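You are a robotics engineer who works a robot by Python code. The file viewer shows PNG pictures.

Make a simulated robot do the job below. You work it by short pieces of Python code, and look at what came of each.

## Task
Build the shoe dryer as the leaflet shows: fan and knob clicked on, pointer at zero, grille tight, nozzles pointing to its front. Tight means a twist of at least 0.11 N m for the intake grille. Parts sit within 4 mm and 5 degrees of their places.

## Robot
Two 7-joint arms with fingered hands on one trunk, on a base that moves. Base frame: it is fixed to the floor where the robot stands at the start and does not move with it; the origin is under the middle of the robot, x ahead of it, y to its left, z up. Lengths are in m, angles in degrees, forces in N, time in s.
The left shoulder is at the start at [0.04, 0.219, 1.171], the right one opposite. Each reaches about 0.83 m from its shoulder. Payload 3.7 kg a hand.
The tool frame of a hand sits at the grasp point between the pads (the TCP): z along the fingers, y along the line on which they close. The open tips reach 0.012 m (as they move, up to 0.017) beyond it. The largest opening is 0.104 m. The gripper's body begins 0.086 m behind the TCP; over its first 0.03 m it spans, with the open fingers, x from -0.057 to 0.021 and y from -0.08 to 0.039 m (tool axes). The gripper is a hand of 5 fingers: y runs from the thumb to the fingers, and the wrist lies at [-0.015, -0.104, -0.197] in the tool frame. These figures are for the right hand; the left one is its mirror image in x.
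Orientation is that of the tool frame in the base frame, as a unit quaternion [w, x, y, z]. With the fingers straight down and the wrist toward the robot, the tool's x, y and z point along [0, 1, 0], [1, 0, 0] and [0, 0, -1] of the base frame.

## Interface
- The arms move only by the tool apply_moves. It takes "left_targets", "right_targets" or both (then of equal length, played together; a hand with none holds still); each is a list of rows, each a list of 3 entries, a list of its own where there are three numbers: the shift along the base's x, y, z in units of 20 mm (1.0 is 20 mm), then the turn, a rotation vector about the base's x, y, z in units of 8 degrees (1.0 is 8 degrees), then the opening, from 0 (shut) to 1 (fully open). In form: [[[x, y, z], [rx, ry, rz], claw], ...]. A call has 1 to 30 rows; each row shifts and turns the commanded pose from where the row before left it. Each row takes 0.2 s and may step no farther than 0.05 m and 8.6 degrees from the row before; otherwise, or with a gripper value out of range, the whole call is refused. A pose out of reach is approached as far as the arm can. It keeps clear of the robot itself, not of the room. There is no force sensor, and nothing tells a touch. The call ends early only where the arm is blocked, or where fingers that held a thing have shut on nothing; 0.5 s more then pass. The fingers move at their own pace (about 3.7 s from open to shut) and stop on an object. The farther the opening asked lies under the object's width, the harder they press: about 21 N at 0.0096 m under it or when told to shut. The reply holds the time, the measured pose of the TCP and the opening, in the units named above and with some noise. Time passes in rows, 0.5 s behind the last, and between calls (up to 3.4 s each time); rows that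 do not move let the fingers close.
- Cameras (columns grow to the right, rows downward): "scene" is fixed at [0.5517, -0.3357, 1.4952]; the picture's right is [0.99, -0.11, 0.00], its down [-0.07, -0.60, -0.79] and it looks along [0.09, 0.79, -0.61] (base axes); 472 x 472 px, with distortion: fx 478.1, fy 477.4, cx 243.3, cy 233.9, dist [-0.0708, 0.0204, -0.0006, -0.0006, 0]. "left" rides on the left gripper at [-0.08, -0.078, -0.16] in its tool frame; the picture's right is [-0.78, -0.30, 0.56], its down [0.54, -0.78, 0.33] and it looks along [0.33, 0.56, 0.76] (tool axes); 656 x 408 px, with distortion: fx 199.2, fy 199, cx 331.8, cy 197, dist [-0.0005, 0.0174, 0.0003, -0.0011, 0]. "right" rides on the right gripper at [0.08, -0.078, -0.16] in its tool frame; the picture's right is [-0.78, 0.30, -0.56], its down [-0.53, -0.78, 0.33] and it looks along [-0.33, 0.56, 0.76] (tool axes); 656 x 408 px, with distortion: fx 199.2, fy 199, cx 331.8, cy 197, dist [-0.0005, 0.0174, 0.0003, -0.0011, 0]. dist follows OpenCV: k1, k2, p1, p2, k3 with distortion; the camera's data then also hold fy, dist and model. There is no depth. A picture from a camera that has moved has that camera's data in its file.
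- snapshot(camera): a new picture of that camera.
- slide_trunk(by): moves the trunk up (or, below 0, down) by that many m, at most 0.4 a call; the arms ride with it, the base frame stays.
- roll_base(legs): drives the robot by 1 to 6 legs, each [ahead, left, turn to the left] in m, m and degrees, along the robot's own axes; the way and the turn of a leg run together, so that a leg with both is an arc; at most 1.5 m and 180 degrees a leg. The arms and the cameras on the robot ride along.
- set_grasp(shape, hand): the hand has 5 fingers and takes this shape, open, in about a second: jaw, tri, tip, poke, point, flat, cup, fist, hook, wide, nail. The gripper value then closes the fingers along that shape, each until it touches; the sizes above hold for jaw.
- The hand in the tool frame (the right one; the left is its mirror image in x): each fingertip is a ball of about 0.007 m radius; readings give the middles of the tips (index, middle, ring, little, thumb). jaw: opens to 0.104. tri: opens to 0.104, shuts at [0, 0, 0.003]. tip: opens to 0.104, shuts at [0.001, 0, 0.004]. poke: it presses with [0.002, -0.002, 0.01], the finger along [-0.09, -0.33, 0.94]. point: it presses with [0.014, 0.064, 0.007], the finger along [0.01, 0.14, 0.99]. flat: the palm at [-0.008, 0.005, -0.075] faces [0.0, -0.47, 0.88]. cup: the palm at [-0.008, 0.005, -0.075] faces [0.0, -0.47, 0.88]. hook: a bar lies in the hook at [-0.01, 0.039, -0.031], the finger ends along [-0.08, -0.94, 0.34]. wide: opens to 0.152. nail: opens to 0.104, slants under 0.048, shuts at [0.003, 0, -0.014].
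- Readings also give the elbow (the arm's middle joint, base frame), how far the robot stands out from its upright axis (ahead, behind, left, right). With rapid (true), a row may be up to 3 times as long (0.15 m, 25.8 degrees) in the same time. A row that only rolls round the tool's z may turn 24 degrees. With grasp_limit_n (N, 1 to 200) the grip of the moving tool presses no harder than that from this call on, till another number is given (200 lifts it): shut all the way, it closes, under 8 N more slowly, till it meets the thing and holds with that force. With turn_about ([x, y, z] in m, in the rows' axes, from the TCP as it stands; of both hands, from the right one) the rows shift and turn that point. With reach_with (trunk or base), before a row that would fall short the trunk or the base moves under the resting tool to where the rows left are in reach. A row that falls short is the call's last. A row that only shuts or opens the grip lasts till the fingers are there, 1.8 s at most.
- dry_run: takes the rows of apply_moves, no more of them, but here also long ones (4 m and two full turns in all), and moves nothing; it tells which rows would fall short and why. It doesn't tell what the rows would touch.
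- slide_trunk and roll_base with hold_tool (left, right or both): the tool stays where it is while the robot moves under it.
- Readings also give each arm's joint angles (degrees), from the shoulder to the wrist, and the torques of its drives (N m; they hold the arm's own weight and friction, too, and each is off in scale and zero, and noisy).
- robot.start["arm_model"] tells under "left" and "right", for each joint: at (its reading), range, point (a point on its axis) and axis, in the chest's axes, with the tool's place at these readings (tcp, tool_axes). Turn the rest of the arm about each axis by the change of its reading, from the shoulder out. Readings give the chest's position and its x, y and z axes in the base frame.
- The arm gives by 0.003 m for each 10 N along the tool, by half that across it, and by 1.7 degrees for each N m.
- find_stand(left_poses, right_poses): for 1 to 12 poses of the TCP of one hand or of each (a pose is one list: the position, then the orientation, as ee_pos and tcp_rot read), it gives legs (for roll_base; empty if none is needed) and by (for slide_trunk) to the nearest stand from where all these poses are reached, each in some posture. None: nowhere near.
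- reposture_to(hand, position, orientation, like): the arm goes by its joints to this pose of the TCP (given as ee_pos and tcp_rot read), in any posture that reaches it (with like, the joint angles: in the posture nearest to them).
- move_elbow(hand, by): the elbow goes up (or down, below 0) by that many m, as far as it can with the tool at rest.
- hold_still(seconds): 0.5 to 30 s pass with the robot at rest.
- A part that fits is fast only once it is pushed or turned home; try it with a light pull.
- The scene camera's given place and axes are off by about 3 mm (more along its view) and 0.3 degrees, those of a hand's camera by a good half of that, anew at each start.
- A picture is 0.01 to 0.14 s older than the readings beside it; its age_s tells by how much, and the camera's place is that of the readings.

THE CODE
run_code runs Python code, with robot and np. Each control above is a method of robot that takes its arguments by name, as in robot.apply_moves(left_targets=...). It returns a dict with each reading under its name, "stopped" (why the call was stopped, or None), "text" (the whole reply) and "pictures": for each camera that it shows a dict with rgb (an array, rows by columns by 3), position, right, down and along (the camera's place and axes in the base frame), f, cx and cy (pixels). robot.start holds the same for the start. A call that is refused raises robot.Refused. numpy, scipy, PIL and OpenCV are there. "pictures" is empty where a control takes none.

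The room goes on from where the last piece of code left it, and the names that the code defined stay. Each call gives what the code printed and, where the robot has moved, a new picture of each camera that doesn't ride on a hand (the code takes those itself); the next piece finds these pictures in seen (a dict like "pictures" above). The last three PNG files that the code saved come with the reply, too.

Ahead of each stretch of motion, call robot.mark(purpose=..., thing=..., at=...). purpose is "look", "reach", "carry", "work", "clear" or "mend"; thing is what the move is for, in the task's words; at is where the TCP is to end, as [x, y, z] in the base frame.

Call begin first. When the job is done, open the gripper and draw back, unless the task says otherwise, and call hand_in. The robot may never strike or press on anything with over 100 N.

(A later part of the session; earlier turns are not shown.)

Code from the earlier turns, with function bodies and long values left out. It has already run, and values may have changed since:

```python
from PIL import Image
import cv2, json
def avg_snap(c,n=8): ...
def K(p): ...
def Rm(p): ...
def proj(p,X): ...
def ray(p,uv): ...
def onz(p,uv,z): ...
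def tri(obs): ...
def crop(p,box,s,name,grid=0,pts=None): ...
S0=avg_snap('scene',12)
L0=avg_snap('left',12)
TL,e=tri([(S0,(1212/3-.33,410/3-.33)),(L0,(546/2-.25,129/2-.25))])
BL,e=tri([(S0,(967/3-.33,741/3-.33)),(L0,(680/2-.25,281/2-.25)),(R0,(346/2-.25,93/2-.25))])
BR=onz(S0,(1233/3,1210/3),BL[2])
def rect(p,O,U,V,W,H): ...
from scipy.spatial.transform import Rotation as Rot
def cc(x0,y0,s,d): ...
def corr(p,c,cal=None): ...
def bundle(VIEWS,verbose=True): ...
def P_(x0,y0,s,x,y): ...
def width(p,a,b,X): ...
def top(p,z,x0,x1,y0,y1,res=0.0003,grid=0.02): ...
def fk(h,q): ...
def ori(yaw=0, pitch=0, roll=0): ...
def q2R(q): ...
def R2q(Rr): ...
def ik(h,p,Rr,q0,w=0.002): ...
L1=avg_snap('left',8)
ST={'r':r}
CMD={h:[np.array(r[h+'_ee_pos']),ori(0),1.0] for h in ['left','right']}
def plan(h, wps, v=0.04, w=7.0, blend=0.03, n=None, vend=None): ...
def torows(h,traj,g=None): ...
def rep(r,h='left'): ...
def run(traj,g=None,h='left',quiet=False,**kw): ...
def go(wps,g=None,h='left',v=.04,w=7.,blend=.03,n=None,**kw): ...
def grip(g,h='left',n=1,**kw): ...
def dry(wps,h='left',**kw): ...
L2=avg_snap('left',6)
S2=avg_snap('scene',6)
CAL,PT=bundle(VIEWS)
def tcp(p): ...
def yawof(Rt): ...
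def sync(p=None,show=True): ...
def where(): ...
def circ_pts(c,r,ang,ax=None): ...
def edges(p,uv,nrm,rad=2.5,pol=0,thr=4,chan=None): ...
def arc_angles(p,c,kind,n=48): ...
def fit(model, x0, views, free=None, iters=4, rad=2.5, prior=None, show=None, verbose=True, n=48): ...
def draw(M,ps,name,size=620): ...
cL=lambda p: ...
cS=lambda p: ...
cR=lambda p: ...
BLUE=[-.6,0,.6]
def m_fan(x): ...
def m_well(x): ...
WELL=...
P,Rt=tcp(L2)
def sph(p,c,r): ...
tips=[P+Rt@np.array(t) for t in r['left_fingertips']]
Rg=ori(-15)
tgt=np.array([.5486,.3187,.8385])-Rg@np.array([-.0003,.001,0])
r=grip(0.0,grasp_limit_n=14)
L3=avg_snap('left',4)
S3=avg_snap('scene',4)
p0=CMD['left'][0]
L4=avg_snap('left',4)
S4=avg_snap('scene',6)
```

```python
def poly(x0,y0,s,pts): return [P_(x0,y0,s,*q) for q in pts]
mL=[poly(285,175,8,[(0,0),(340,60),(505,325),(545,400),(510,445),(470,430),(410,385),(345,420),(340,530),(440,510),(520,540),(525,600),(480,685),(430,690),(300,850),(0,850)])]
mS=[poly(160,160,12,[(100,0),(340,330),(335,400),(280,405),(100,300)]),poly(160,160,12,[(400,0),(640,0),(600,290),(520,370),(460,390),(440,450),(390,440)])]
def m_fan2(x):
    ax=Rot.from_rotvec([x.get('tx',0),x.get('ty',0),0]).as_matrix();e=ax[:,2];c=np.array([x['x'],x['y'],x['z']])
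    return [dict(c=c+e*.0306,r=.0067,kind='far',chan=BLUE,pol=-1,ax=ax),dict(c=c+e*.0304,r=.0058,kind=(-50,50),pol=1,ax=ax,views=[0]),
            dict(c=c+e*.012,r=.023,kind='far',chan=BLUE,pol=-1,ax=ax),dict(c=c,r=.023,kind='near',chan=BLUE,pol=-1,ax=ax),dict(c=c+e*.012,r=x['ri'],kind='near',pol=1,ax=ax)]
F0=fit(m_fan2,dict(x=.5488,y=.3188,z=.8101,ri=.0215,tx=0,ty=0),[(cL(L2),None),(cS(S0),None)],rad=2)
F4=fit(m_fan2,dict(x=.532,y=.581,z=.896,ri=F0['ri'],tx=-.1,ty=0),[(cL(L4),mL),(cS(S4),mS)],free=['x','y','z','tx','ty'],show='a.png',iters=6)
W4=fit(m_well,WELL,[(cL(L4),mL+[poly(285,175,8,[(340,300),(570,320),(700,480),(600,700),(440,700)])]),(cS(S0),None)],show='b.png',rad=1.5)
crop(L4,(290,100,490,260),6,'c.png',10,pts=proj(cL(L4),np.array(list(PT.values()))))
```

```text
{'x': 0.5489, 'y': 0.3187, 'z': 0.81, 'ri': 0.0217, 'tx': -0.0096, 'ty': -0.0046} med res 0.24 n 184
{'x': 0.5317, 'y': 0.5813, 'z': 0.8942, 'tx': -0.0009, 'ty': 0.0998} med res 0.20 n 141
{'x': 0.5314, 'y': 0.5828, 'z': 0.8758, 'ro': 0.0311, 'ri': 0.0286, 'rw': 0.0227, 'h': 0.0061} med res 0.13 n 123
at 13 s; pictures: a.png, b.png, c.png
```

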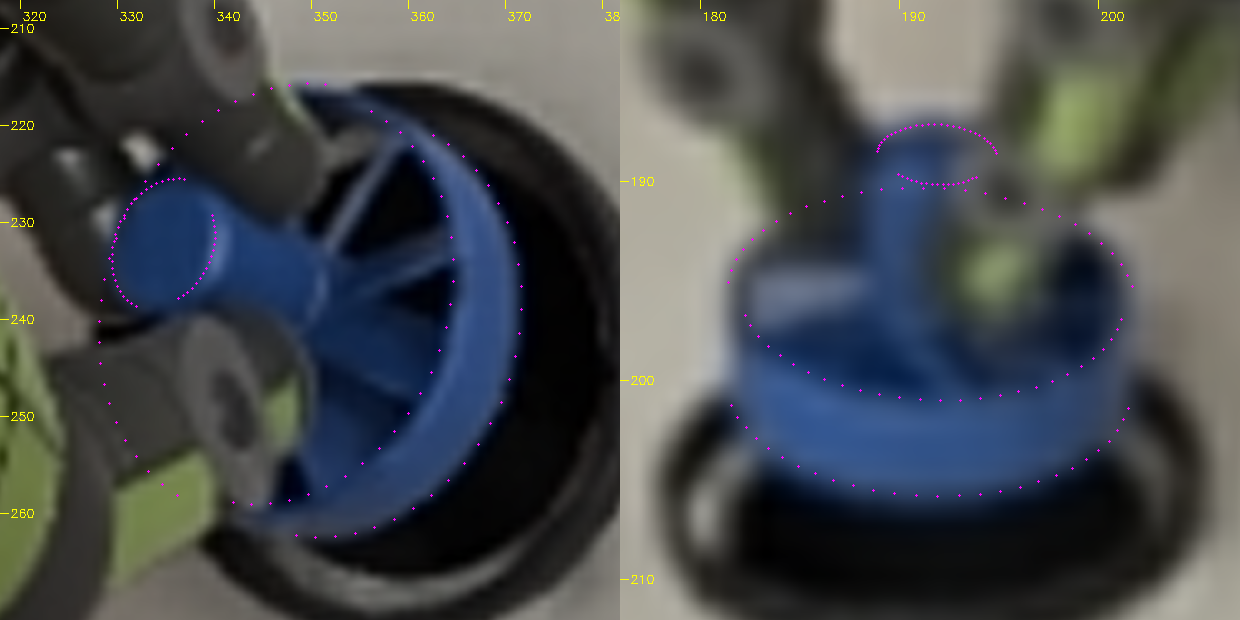

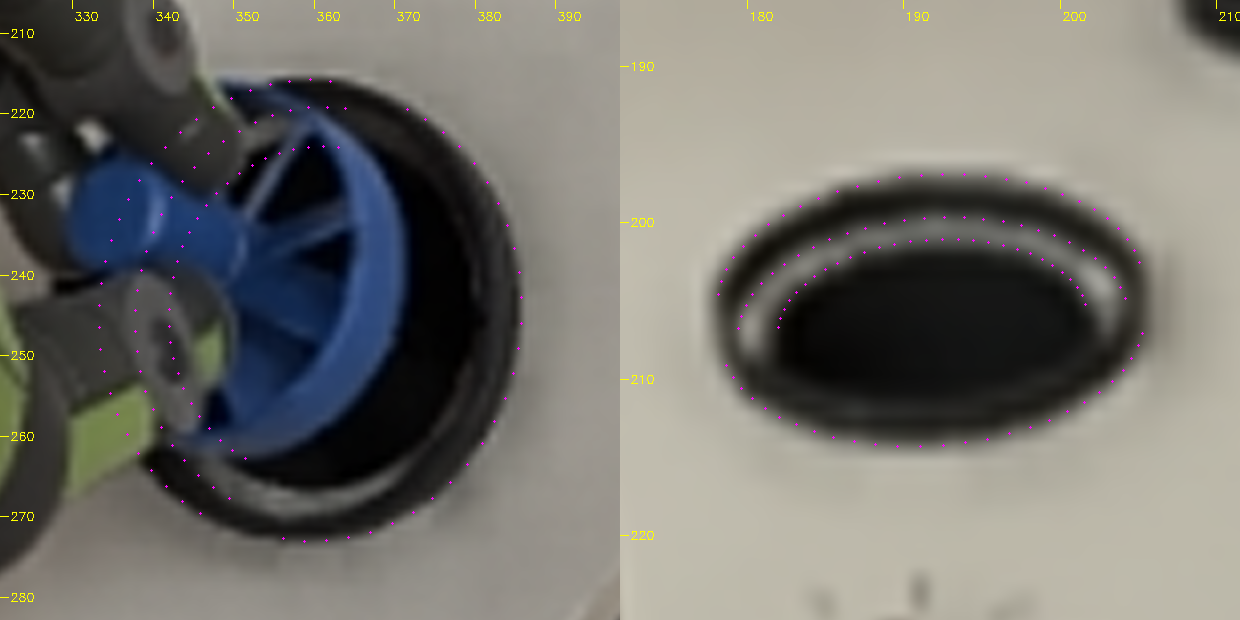

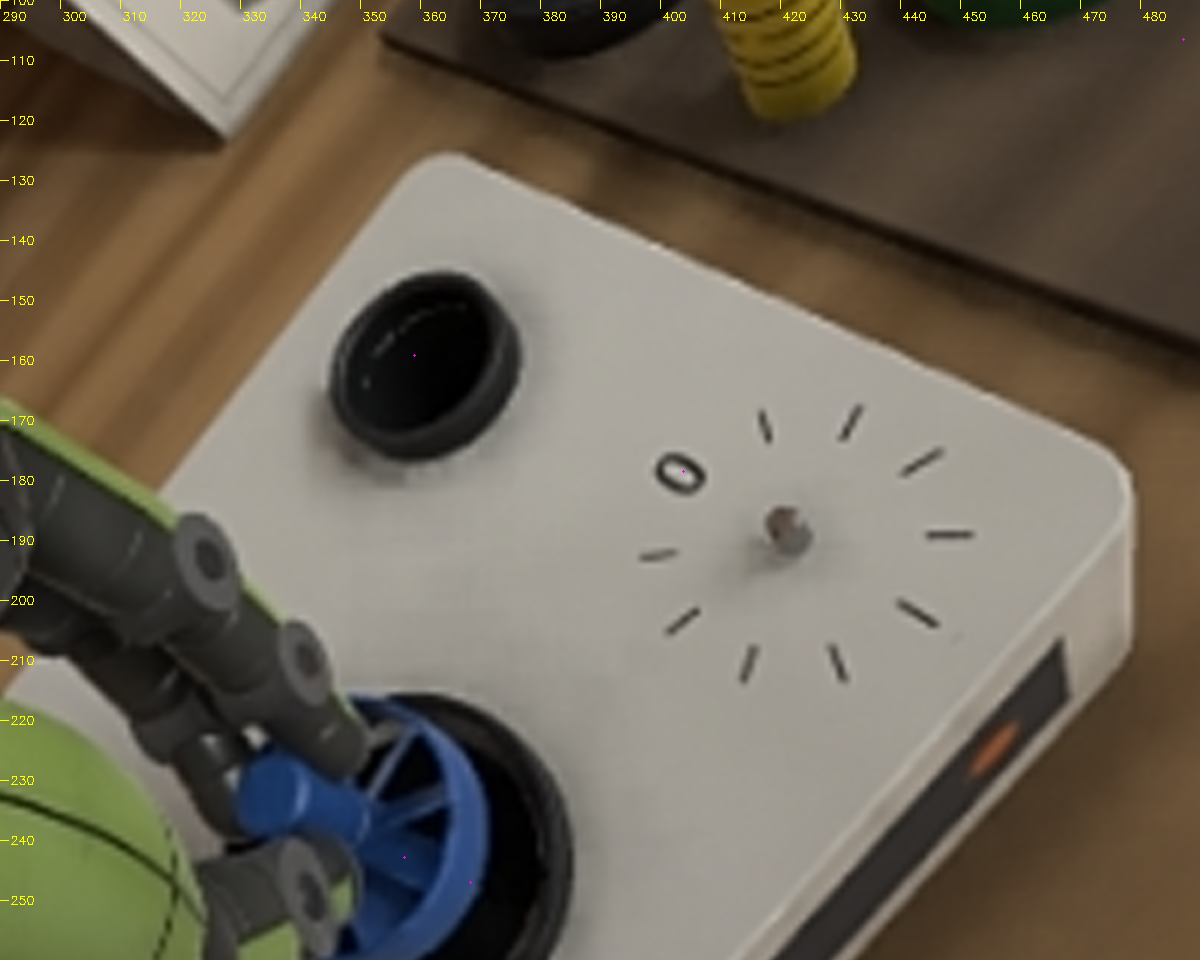

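```python
def aim(Xobj,Robj,Xtgt,Rtgt=np.eye(3)):
    # tool pose that puts the held thing (now at Xobj,Robj) at Xtgt,Rtgt
    P,Rt=CMD['left'][:2];D=Rtgt@Robj.T
    return np.array(Xtgt)+D@(P-np.array(Xobj)),D@Rt
def XR(F): return np.array([F['x'],F['y'],F['z']]),Rot.from_rotvec([F.get('tx',0),F.get('ty',0),0]).as_matrix()
WC=np.array([.5314,.5828])
sync()
go([aim(*XR(F4),[*WC,.880])],n=3)
where()
L5=avg_snap('left',4);S5=avg_snap('scene',6)
d=proj(cS(S5),tcp(L5)[0])-proj(cS(S5),tcp(L4)[0])
F5=fit(m_fan2,dict(x=WC[0],y=WC[1],z=.880,ri=F0['ri'],tx=0,ty=0),[(cL(L5),mL),(cS(S5),[np.array(m)+d for m in mS])],free=['x','y','z','tx','ty'],show='a.png',iters=6)
```

```text
tcp [0.5339 0.5813 0.9225] off mm [ 1.4 -0.9  0.5] rot [0.18 0.16 0.02]
t 14.3 stopped None pos [0.5311 0.582  0.9075] err mm [ 0.4 -0.8 -0.9] rot err [-0.33 -0.16 -0.02] w 0.0044
   q [-19.2, 122.8, -36.2, 96.6, 41.5, 22.5, 63.3] tq [6.64, 12.34, 2.78, -3.57, 0.4, 0.04, 0.0] chest [0.1321, 0.0515, 1.1692]
   tips [[-0.0095, 0.008, 0.0041], [0.008, 0.0067, 0.0044], [0.0249, -0.0047, -0.0662], [0.0374, -0.0059, -0.0701], [0.0007, -0.0125, 0.0012]]
tcp [0.531  0.5824 0.9092] off mm [ 0.2 -0.4  0.8] rot [-0.35 -0.17 -0.  ]
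{'x': 0.5314, 'y': 0.5819, 'z': 0.8814, 'tx': -0.0201, 'ty': -0.0124} med res 0.14 n 137
at 14 s; pictures: scene, a.png
```

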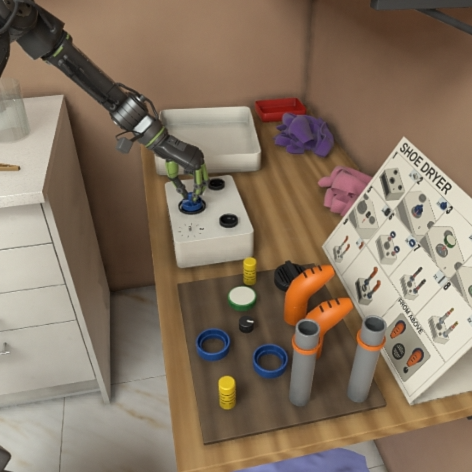

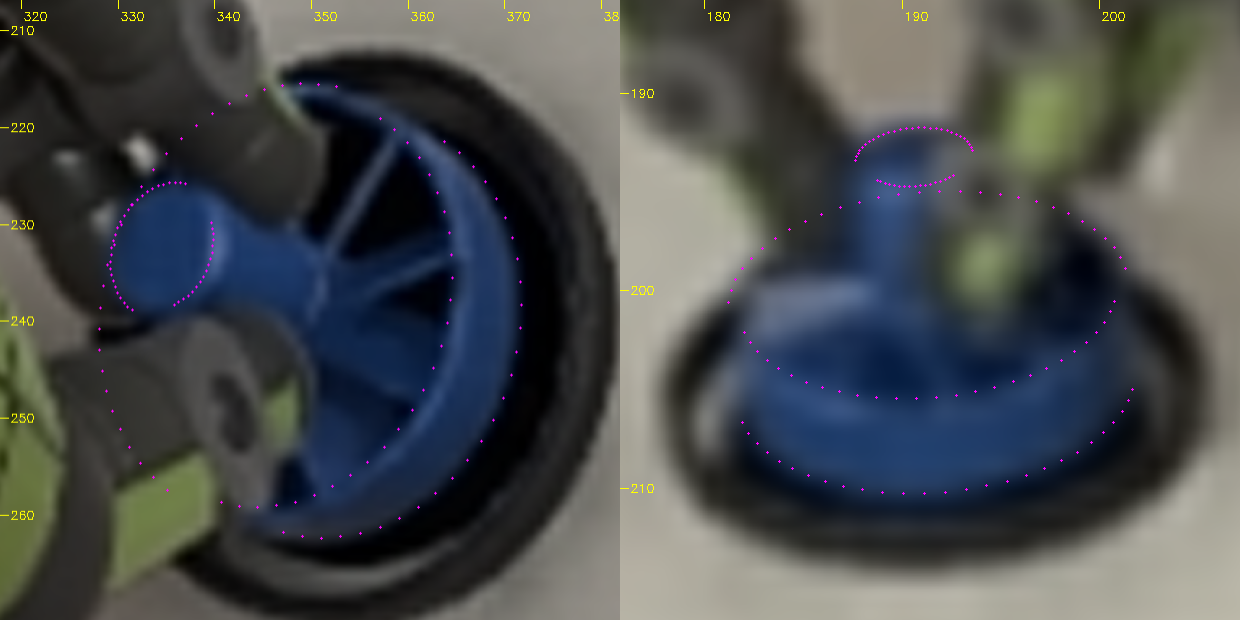

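```python
def down(d,n=None,v=.008,dx=0,dy=0,**kw): return go([(CMD['left'][0]+[dx,dy,-d],None)],v=v,n=n,**kw)
def imdiff(a,b,box):
    x0,y0,x1,y1=box;return np.abs(a['rgb'][y0:y1,x0:x1].astype(float)-b['rgb'][y0:y1,x0:x1]).mean()
down(.010,dy=.0004,n=3);P,_=where()
L6=avg_snap('left',3)
F6=fit(m_fan2,dict(x=WC[0],y=WC[1],z=P[2]-.028,ri=F0['ri'],tx=0,ty=0),[(cL(L6),mL)],free=['x','y','tx','ty'])
if abs(F6['tx'])<.06 and abs(F6['ty'])<.06 and np.hypot(F6['x']-WC[0],F6['y']-WC[1])<.0015:
    down(.017,n=4);P,_=where();L6=avg_snap('left',3)
    F6=fit(m_fan2,dict(x=WC[0],y=WC[1],z=P[2]-.028,ri=F0['ri'],tx=0,ty=0),[(cL(L6),mL)],free=['x','y','tx','ty'])
def both(Lp=None,Sp=None,name='a.png',hl=60,hs=35,c=None):
    Lp=Lp or avg_snap('left',3);Sp=Sp or avg_snap('scene',4)
    c=tcp(Lp)[0]-[0,0,.01] if c is None else c
    u,v=np.round(proj(cL(Lp),c)[0]);a=crop(Lp,(u-hl,v-hl,u+hl,v+hl),350/hl,None,10)
    u,v=np.round(proj(cS(Sp),c)[0]);b=crop(Sp,(u-hs,v-hs,u+hs,v+hs),350/hs,None,10)
    Image.fromarray(np.hstack([cv2.resize(a,(700,700)),cv2.resize(b,(700,700))])).save(name);return Lp,Sp
L6,S6=both(L6)
```

```text
t 15.2 stopped None pos [0.5311 0.5832 0.8949] err mm [ 0.4 -0.  -3.5] rot err [-0.24 -0.09  0.08] w 0.0048
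   q [-20.4, 121.0, -35.2, 95.9, 41.1, 21.7, 62.5] tq [6.51, 12.23, 3.36, -3.86, 0.4, 0.15, 0.08] chest [0.1321, 0.0515, 1.1692]
   tips [[-0.0095, 0.008, 0.0041], [0.008, 0.0067, 0.0044], [0.0249, -0.0047, -0.0662], [0.0374, -0.0059, -0.0701], [0.0007, -0.0125, 0.0012]]
tcp [0.5298 0.5838 0.8975] off mm [-1.   0.6 -0.9] rot [-0.4  -0.04  0.1 ]
{'x': 0.531, 'y': 0.5835, 'tx': -0.0169, 'ty': -0.0225} med res 0.21 n 74
t 16.4 stopped None pos [0.5319 0.5822 0.8793] err mm [ 1.2 -1.  -2.1] rot err [-0.33 -0.16 -0.02] w 0.0049
   q [-22.3, 118.1, -33.0, 94.9, 40.4, 20.2, 61.4] tq [7.26, 11.64, 3.39, -3.25, 0.29, 0.15, 0.08] chest [0.1322, 0.0515, 1.1692]
   tips [[-0.0095, 0.008, 0.0041], [0.0091, 0.007, 0.0044], [0.0249, -0.0047, -0.0662], [0.0374, -0.0059, -0.0701], [0.0007, -0.0125, 0.0012]]
tcp [0.5312 0.5827 0.8803] off mm [ 0.5 -0.5 -1. ] rot [-0.35 -0.06 -0.02]
{'x': 0.533, 'y': 0.5802, 'tx': -0.0901, 'ty': -0.0292} med res 0.18 n 54
at 16 s; pictures: scene, a.png
```

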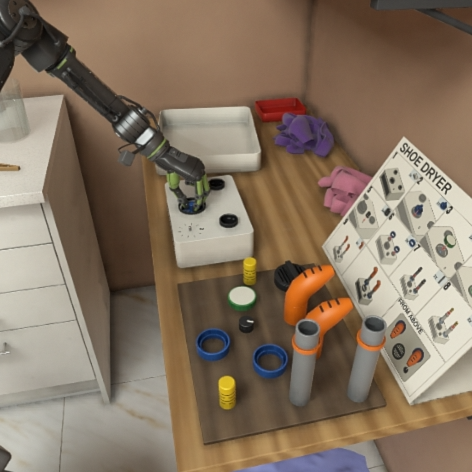

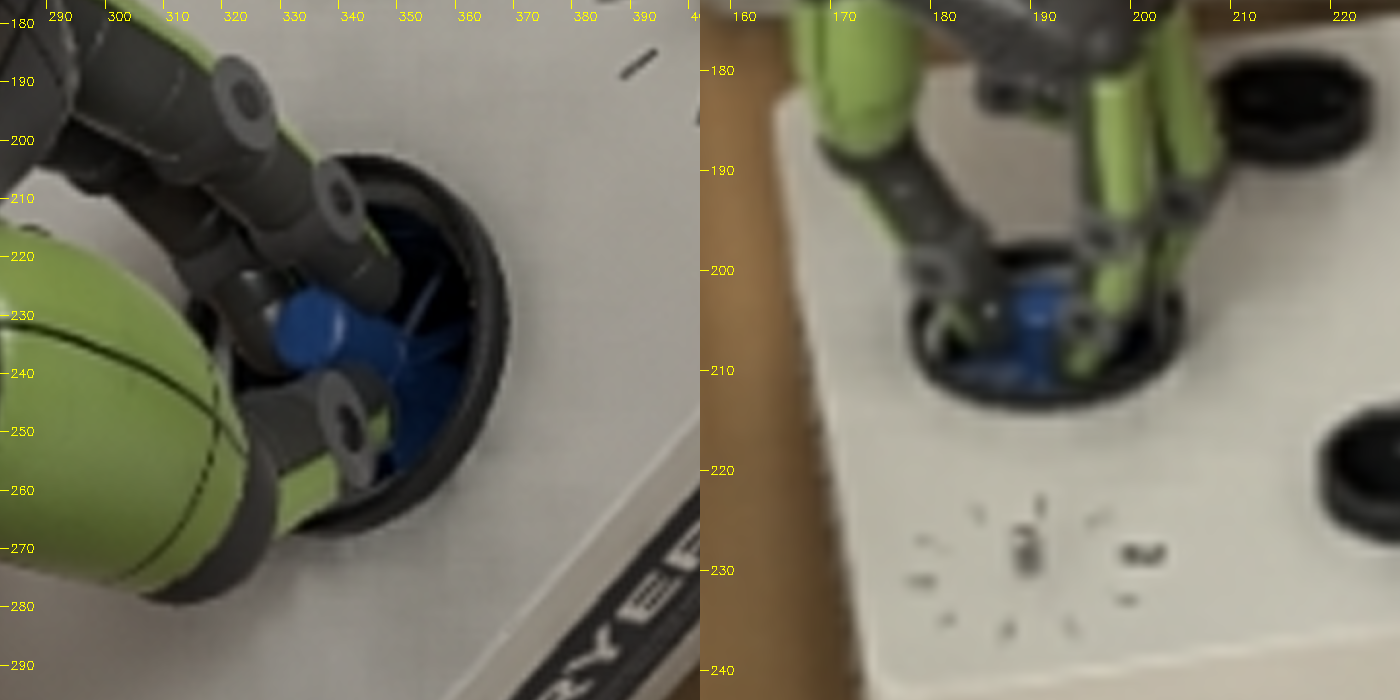

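```python
grip(.135);where()
L7,S7=both()
def m_hub(x):
    c=np.array([x['x'],x['y'],x['z']])
    return [dict(c=c,r=.0067,kind='far',chan=BLUE,pol=-1),dict(c=c-[0,0,.0002],r=.0058,kind=(-50,50),pol=1,views=[0])]
for z in [.885,.88,.875,.87,.865]: print(z,proj(cL(L7),[*WC,z]),proj(cS(S7),[*WC,z]))
```

```text
t 17.4 stopped None pos [0.5316 0.5821 0.8798] err mm [ 0.9 -1.1 -1.6] rot err [-0.26 -0.25 -0.01] w 0.0124
   q [-22.1, 118.1, -33.1, 94.9, 40.5, 20.2, 61.3] tq [6.88, 12.36, 3.34, -3.57, 0.34, 0.03, 0.06] chest [0.1319, 0.0514, 1.1692]
   tips [[-0.0092, 0.0133, 0.0032], [0.0087, 0.0101, 0.0029], [0.0249, -0.0047, -0.0662], [0.0374, -0.0059, -0.0701], [0.0, -0.015, 0.0024]]
tcp [0.5308 0.5826 0.8808] off mm [ 0.1 -0.6 -0.5] rot [-0.35 -0.1  -0.01]
0.885 [[333.5575 231.8738]] [[191.5729 203.1477]]
0.88 [[336.6374 233.2829]] [[191.7216 204.9605]]
0.875 [[339.6079 234.642 ]] [[191.8695 206.7633]]
0.87 [[342.4748 235.9538]] [[192.0168 208.5564]]
0.865 [[345.2432 237.2207]] [[192.1633 210.3397]]
at 17 s; pictures: scene, a.png
```

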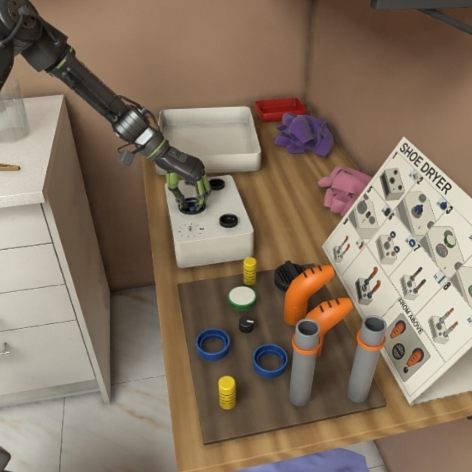

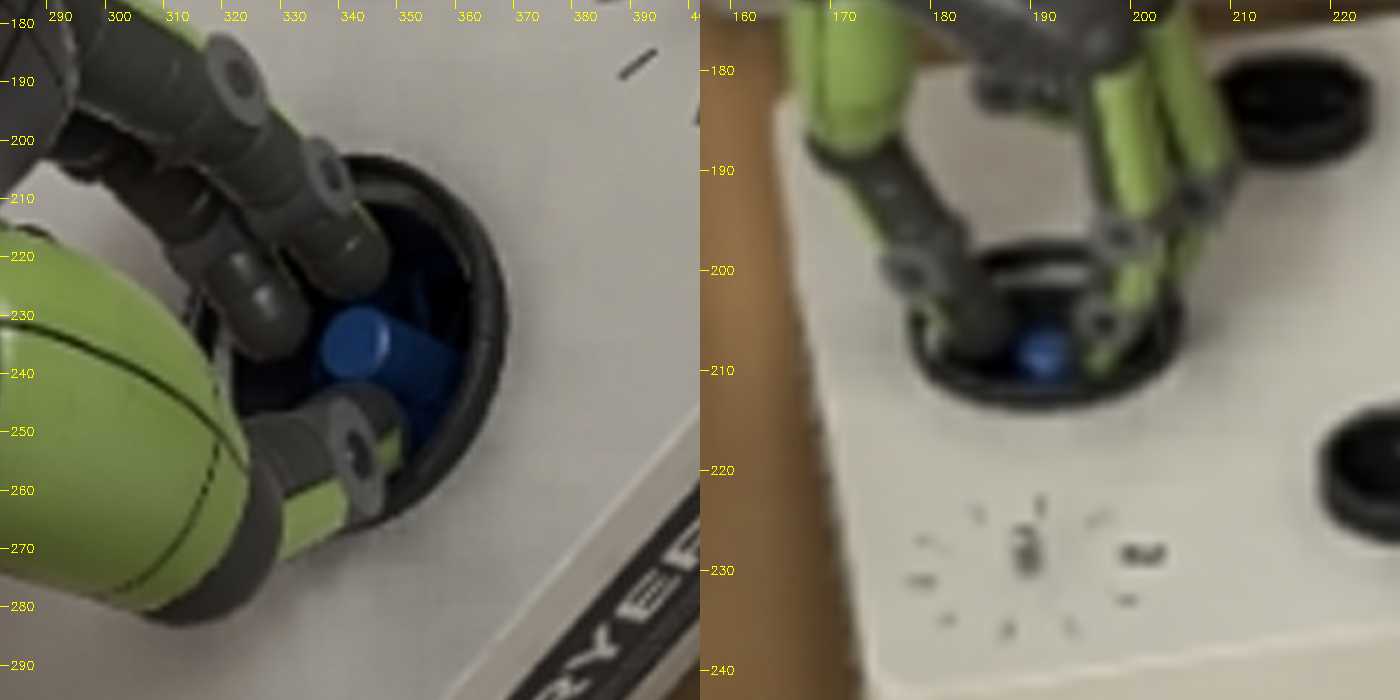

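```python
H7=fit(m_hub,dict(x=WC[0],y=WC[1],z=.870),[(cL(L7),None),(cS(S7),None)],show='b.png')
fit(m_hub,dict(x=WC[0],y=WC[1],z=.870),[(cL(L7),None)],free=['z'])
def wrench(r,r0,h='left'):
    P,_,pts,axs=fk(h,r[h+'_joint angles'])
    J=np.array([np.cross(a,P-p) for p,a in zip(pts,axs)])
    dt=np.array(r[h+'_joint torques'])-np.array(r0[h+'_joint torques'])
    w=1/np.array([.6,.6,.5,.5,.12,.12,.1])
    return np.round(np.linalg.lstsq(J*w[:,None],dt*w,rcond=None)[0],1)
robot.mark(purpose='work',thing='fan',at=[.5295,.5833,.872])
Rg=ori(-15)
pp=np.array([*WC,.884])-Rg@np.array([0,.002,0])
go([(pp,Rg)],n=3,g=[.135,0,0],grasp_limit_n=200)
r0=ST['r'];where()
r=down(.008,n=3);where();print(wrench(r,r0))
r=down(.004,n=2);where();print(wrench(r,r0))
L8,S8=both()
```

```text
{'x': 0.5308, 'y': 0.5815, 'z': 0.8726} med res 0.13 n 54
{'z': 0.8711} med res 0.26 n 28
t 19.2 stopped None pos [0.5294 0.583  0.8833] err mm [-0.1 -0.3 -0.7] rot err [-0.   -0.   -0.11] w 0.0
   q [-29.8, 124.8, -31.1, 93.1, 40.1, 23.8, 68.3] tq [7.13, 11.0, 2.0, -3.57, 0.22, -0.11, 0.06] chest [0.1323, 0.0513, 1.1692]
   tips [[-0.0086, 0.0032, 0.004], [0.0087, 0.0028, 0.0028], [0.025, -0.006, -0.0623], [0.0359, -0.0073, -0.0669], [0.0001, -0.0041, 0.0023]]
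tcp [0.5278 0.5839 0.8844] off mm [-1.7  0.6  0.4] rot [-0.11 -0.24 -0.08]
t 20.3 stopped None pos [0.5297 0.5837 0.8802] err mm [0.2 0.4 4.2] rot err [ 0.12 -0.34 -0.11] w 0.0
   q [-30.5, 124.0, -30.3, 92.6, 40.0, 23.4, 68.0] tq [4.37, 7.44, 0.91, -1.75, -0.11, -0.35, -0.02] chest [0.131, 0.0496, 1.1701]
   tips [[-0.0104, 0.003, 0.0039], [0.0091, 0.0001, 0.0023], [0.025, -0.0053, -0.0623], [0.0356, -0.0064, -0.0681], [-0.0001, -0.0029, 0.002]]
tcp [0.5292 0.5844 0.8803] off mm [-0.2  1.   4.3] rot [ 0.07 -0.4  -0.07]
[  2.4  -1.3 -11.3]
t 21.2 stopped None pos [0.5244 0.5824 0.877 ] err mm [-5.1 -0.9  5. ] rot err [-0.25 -0.05 -0.02] w 0.0
   q [-31.1, 123.8, -30.2, 92.2, 39.7, 24.0, 68.2] tq [4.87, 7.7, 3.76, -3.16, 0.6, -0.78, -0.08] chest [0.1297, 0.0471, 1.1702]
   tips [[-0.0088, -0.0003, 0.0013], [0.011, -0.0042, 0.0], [0.0257, -0.0038, -0.0652], [0.037, -0.0056, -0.0705], [0.0008, 0.002, -0.0008]]
tcp [0.524  0.5837 0.8775] off mm [-5.4  0.4  5.5] rot [-0.29 -0.04 -0.05]
[ 14.3  -0.6 -18.9]
at 21 s; pictures: scene, b.png, a.png
```

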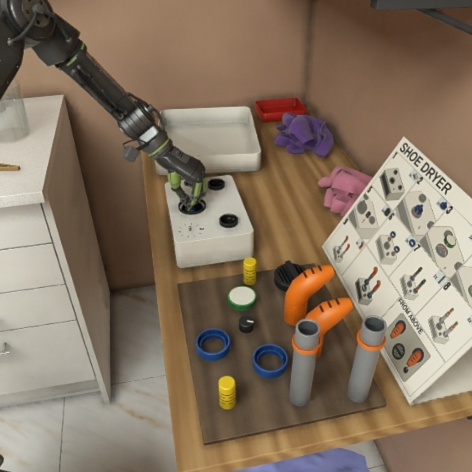

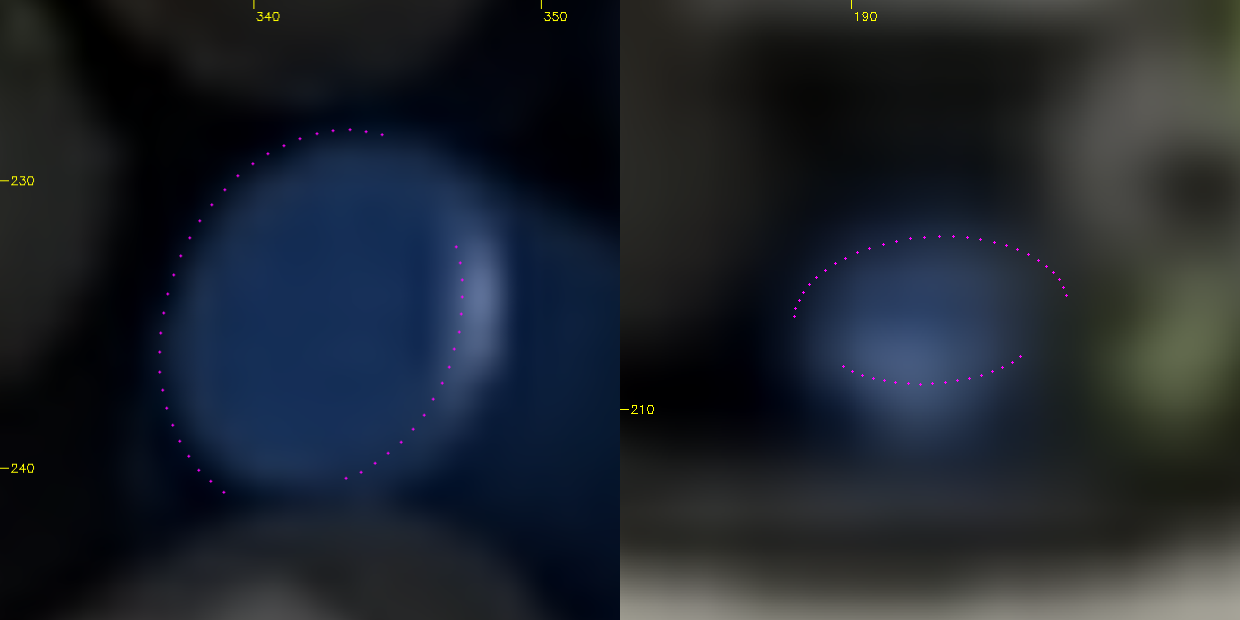

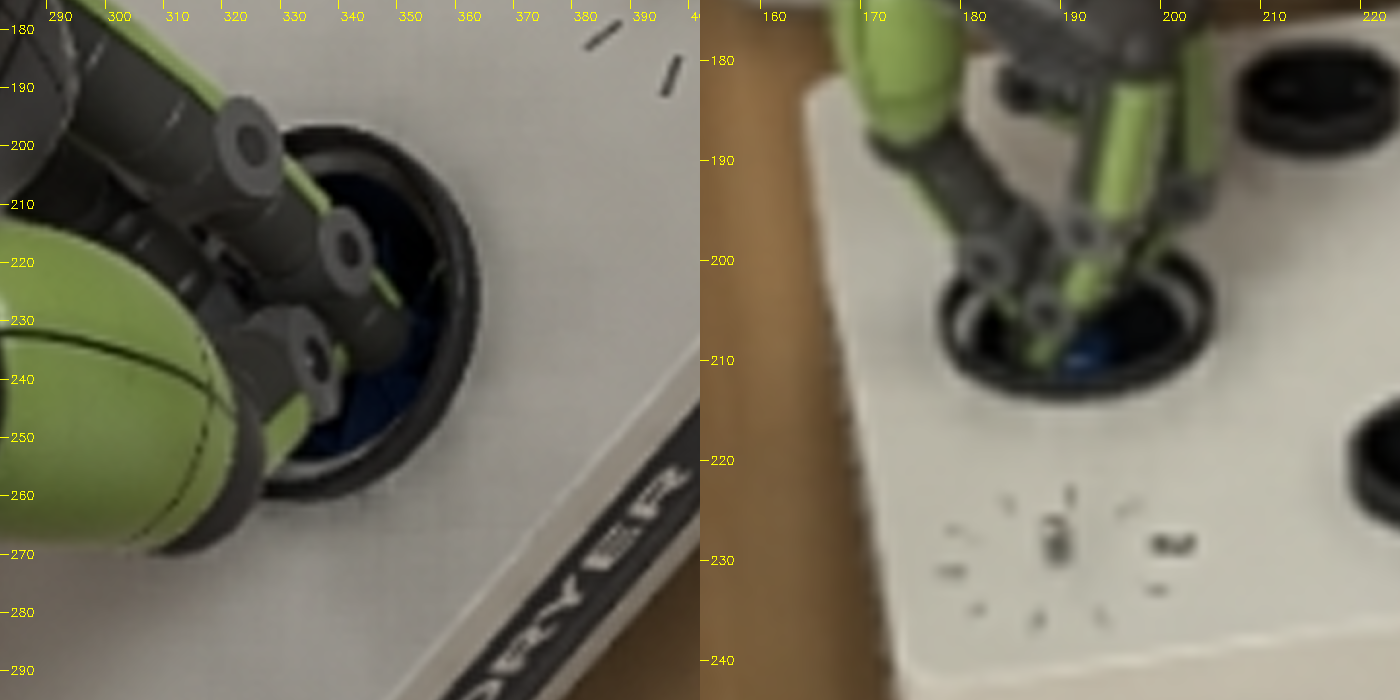

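```python
robot.mark(purpose='clear',thing='fan',at=[.5305,.583,.887])
go([([.5308,.583,.887],None)],n=4,g=[0,0.16,.16,.16]);where()
L9,S9=both(Sp=avg_snap('scene',10))
H9=fit(m_hub,dict(x=WC[0],y=WC[1],z=.868),[(cL(L9),None),(cS(S9),None)],show='b.png')
fit(m_hub,dict(x=WC[0],y=WC[1],z=.868),[(cL(L9),None)],free=['z'])
fit(m_well,W4,[(cL(L9),mL),(cS(S0),None)],free=['x','y'],rad=1.5)
Image.fromarray(np.hstack([crop(p,(175,192,210,220),18,None,5) for p in [S7,S9]])).save('c.png')
```

```text
t 22.5 stopped None pos [0.53   0.5838 0.8852] err mm [-0.8  0.8 -1.8] rot err [-0.48  0.06  0.05] w 0.0167
   q [-30.0, 125.3, -31.1, 92.8, 39.9, 24.6, 69.2] tq [8.21, 11.21, 2.31, -4.35, 0.37, 0.16, 0.19] chest [0.1324, 0.0497, 1.1696]
   tips [[-0.0084, 0.0155, 0.0038], [0.009, 0.0162, 0.0036], [0.0251, -0.007, -0.0557], [0.0361, -0.008, -0.0625], [-0.0002, -0.0157, 0.0024]]
tcp [0.5301 0.5839 0.8854] off mm [-0.7  0.9 -1.6] rot [-0.47 -0.06 -0.09]
{'x': 0.5309, 'y': 0.5837, 'z': 0.87} med res 0.25 n 55
{'z': 0.8705} med res 0.36 n 31
{'x': 0.5304, 'y': 0.5832} med res 0.24 n 114
at 23 s; pictures: scene, a.png, b.png, c.png
```

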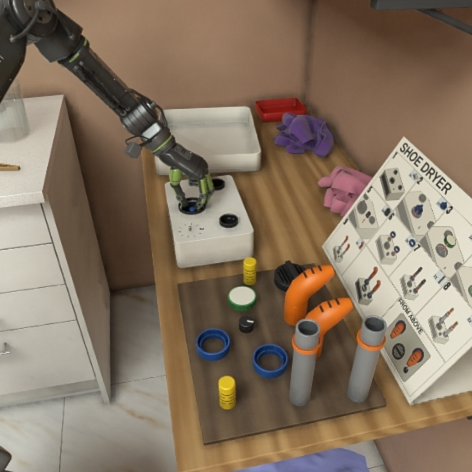

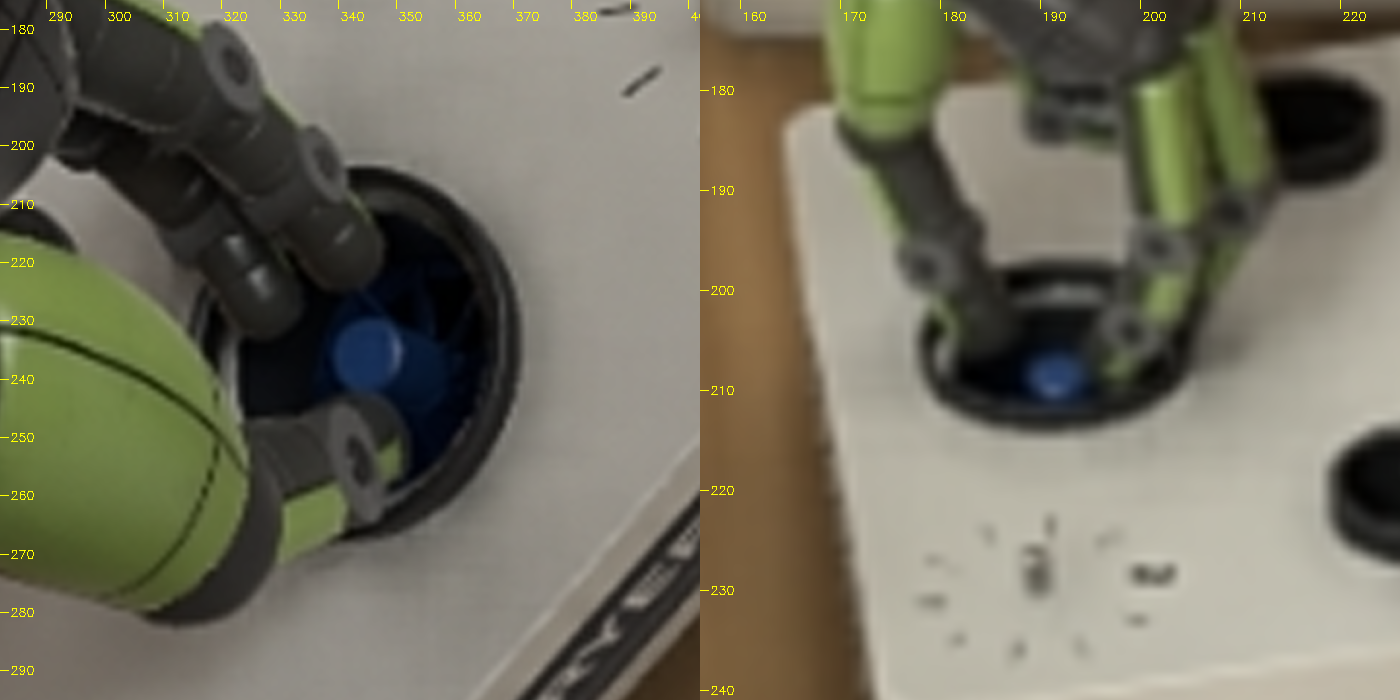

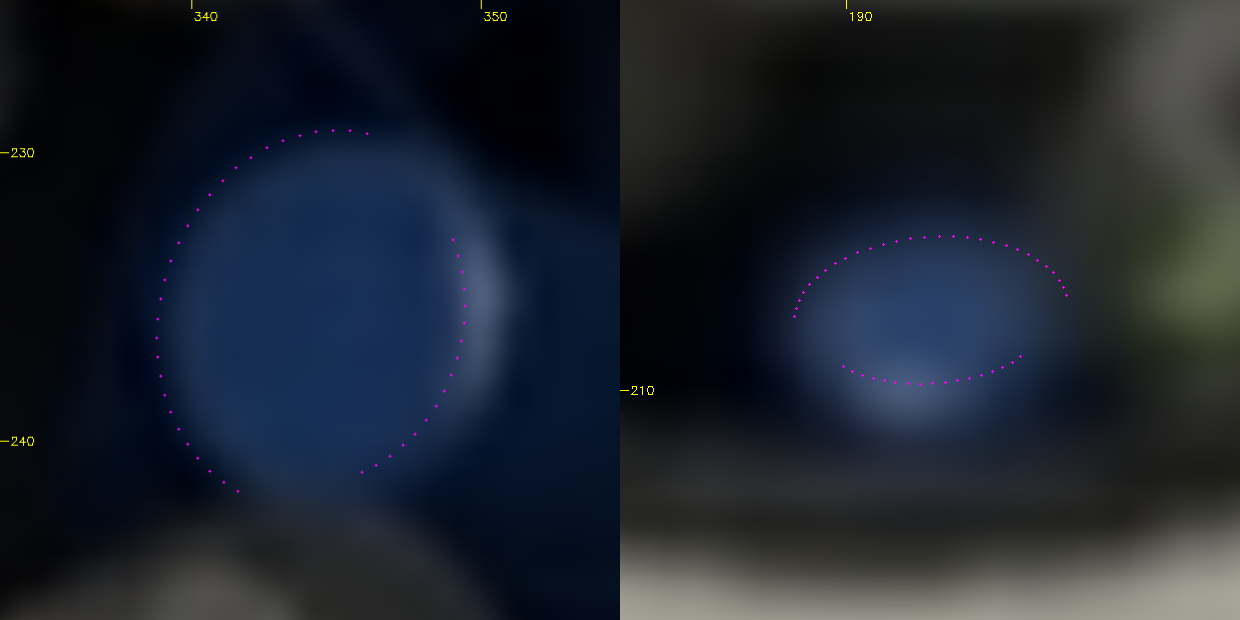

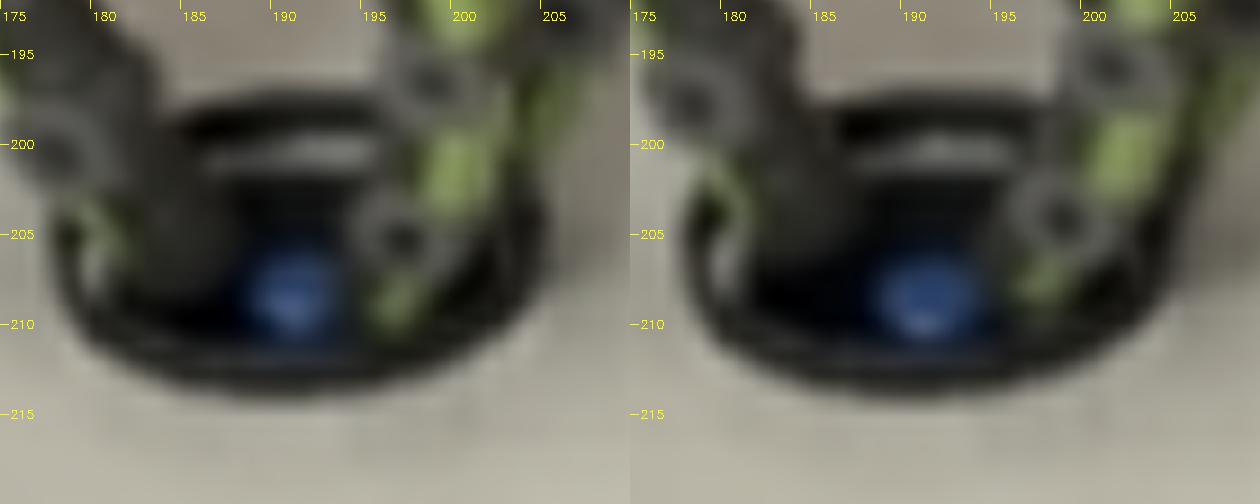

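```python
def gain(p,g=.5):
    q=dict(p);q['rgb']=(255*(p['rgb']/255.)**g).astype(np.uint8);return q
def m_ring(x): return m_well(x)[:2]
for nm,Lp,Sp in [('7',L7,S7),('8',L8,S8),('9',L9,S9)]:
    print(nm);fit(m_ring,W4,[(cL(Lp),mL)],free=['x','y'],rad=1.5)
    fit(lambda x:m_well(x)[:1],W4,[(cS(Sp),None)],free=['x','y'],rad=1.5)
    if nm!='8':
        fit(m_hub,dict(x=WC[0],y=WC[1],z=.871),[(cL(Lp),None)],free=['x','y'])
        fit(lambda x:m_hub(x)[:1],dict(x=WC[0],y=WC[1],z=.871),[(cS(Sp),None)],free=['x','y'])
Image.fromarray(np.vstack([np.hstack([crop(gain(p,.7),(180,198,204,218),19,None,5) for p in [S7,S8,S9]]),np.hstack([crop(gain(p,.6),(316,205,373,265),8,None,10) for p in [L7,L8,L9]])])).save('a.png')
a=np.linspace(0,6.28,24)
ims=[]
for p,box in [(L1,(350,240,388,278)),(L0,(313,198,351,236))]:
    pts=np.vstack([proj(cL(p),circ_pts([*WC,z],.0242,a)) for z in [.835]]+[proj(cL(p),[[*WC,z] for z in [.83,.84,.85]])])
    ims.append(crop(gain(p,.4),box,18,None,10,pts=pts))
Image.fromarray(np.hstack(ims)).save('b.png')
Image.fromarray(np.hstack([cv2.resize(rect(c,TL+(BR-BL)*.5+(BL-TL)*.16,(BR-BL)*.22,(BL-TL)*.25,700,570),(700,570)) for c in [cL(L2),cS(S0)]])).save('c.png')
```

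```text
7
{'x': 0.5306, 'y': 0.5817} med res 0.09 n 22
{'x': 0.5313, 'y': 0.5828} med res 0.12 n 21
{'x': 0.532, 'y': 0.582} med res 0.16 n 31
{'x': 0.5305, 'y': 0.5836} med res 0.21 n 23
8
{'x': 0.5303, 'y': 0.5823} med res 0.10 n 18
{'x': 0.5311, 'y': 0.5828} med res 0.06 n 21
9
{'x': 0.5301, 'y': 0.5834} med res 0.07 n 22
{'x': 0.5313, 'y': 0.5827} med res 0.10 n 21
{'x': 0.5303, 'y': 0.5834} med res 0.36 n 32
{'x': 0.5302, 'y': 0.5824} med res 0.18 n 23
at 23 s; pictures: a.png, b.png, c.png
```

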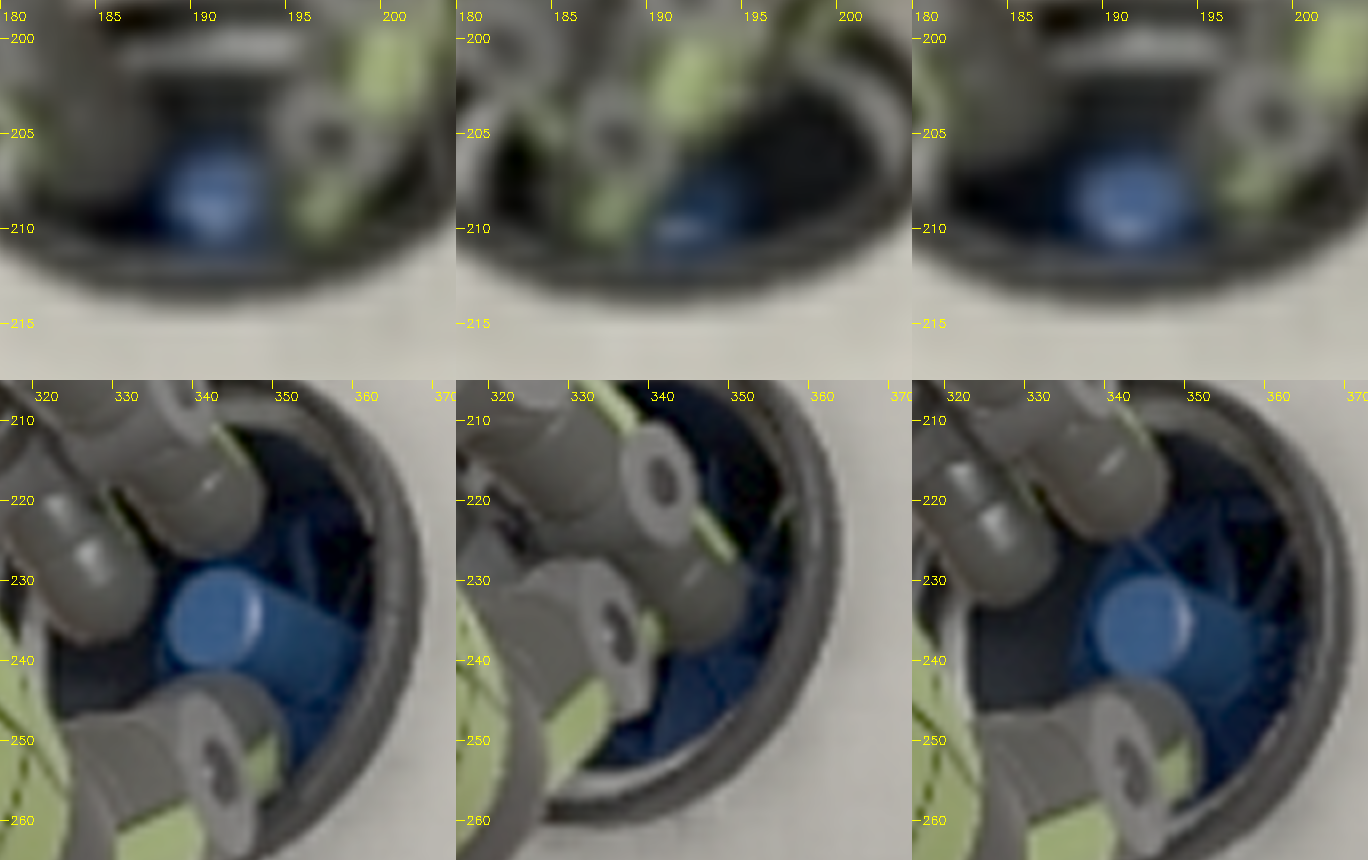

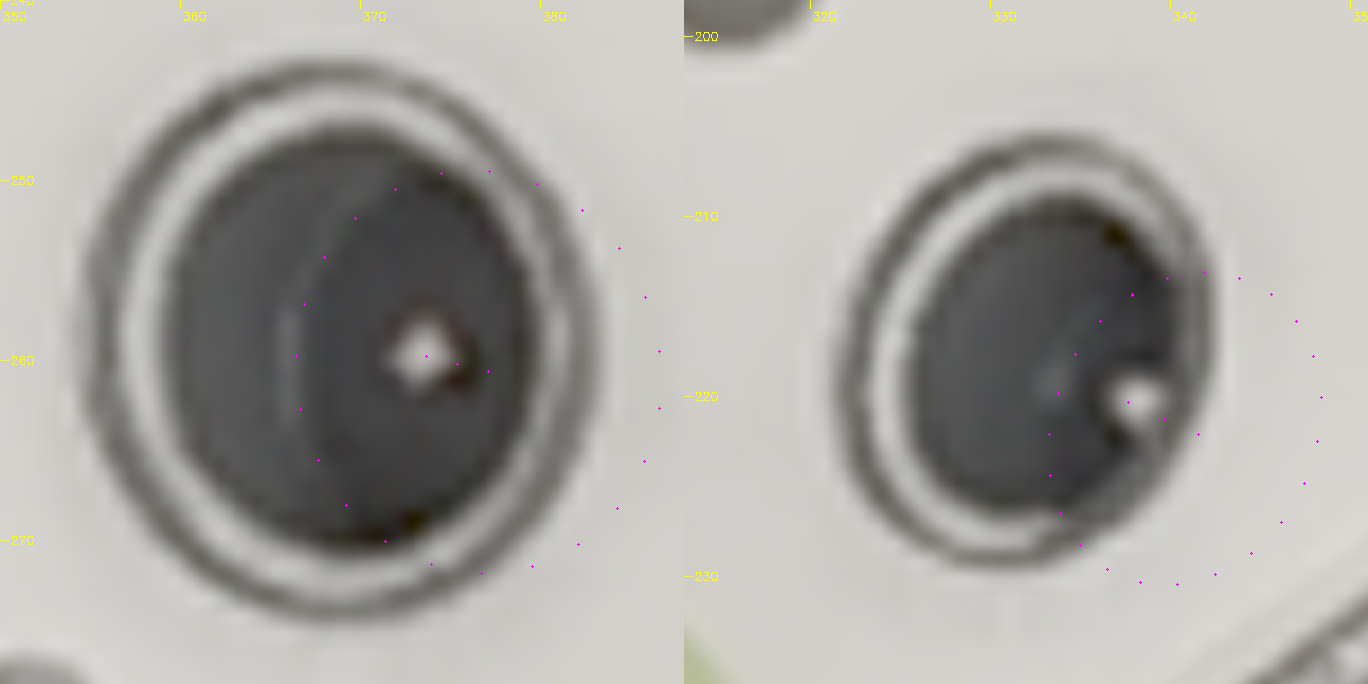

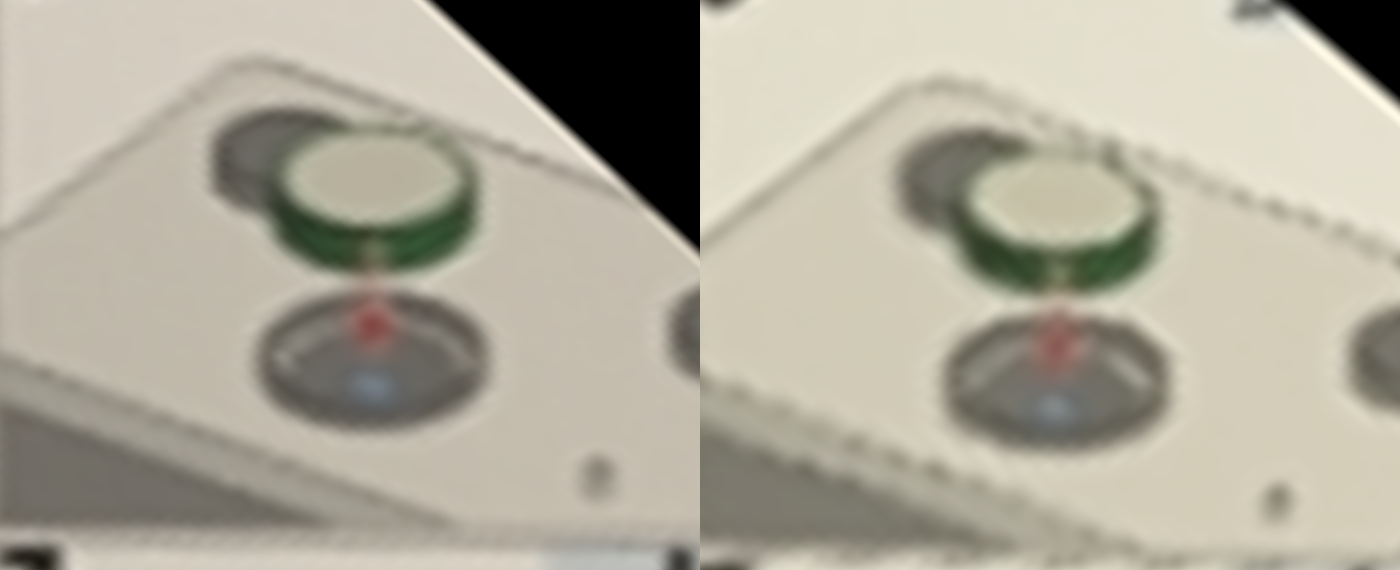

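```python
robot.mark(purpose='work',thing='fan',at=[.5296,.5833,.8745])
WC=np.array([.5312,.5828])
Rg=ori(-15,-3)
pp=np.array([*WC,.8745])-Rg@np.array([0,.0016,0])
go([(pp,Rg)],n=4,g=.10);where();r0=ST['r']
La,Sa=both(name='a.png')
r=grip(0,grasp_limit_n=6);where()
Lb,Sb=both(name='b.png')
```

```text
t 23.8 stopped None pos [0.5319 0.5809 0.8783] err mm [ 2.2 -2.3  3.7] rot err [-0.23 -0.6  -0.2 ] w 0.0087
   q [-34.2, 127.0, -29.1, 91.6, 39.6, 24.5, 71.1] tq [4.32, 5.99, 0.23, -2.45, -0.01, -0.87, -0.03] chest [0.1316, 0.0474, 1.1692]
   tips [[-0.008, 0.0133, 0.0038], [0.0092, 0.0059, -0.0002], [0.0252, -0.0066, -0.0574], [0.036, -0.0079, -0.0628], [-0.0002, -0.0149, 0.0042]]
tcp [0.5286 0.5816 0.8797] off mm [-1.  -1.7  5.2] rot [-0.11 -0.59 -0.27]
t 25.1 stopped None pos [0.5321 0.5806 0.8795] err mm [ 2.4 -2.6  4.9] rot err [-0.21 -0.44 -0.2 ] w 0.0012
   q [-34.5, 127.3, -28.9, 91.5, 39.6, 24.6, 71.4] tq [3.15, 6.1, -1.14, -2.42, -0.31, -0.95, -0.05] chest [0.133, 0.0482, 1.1693]
   tips [[-0.0087, 0.004, 0.0042], [0.0093, 0.0024, 0.0012], [0.0249, -0.0067, -0.0608], [0.036, -0.0075, -0.0661], [0.0002, -0.0079, 0.0018]]
tcp [0.5319 0.5811 0.8794] off mm [ 2.2 -2.1  4.8] rot [-0.22 -0.43 -0.3 ]
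at 25 s; pictures: scene, a.png, b.png
```

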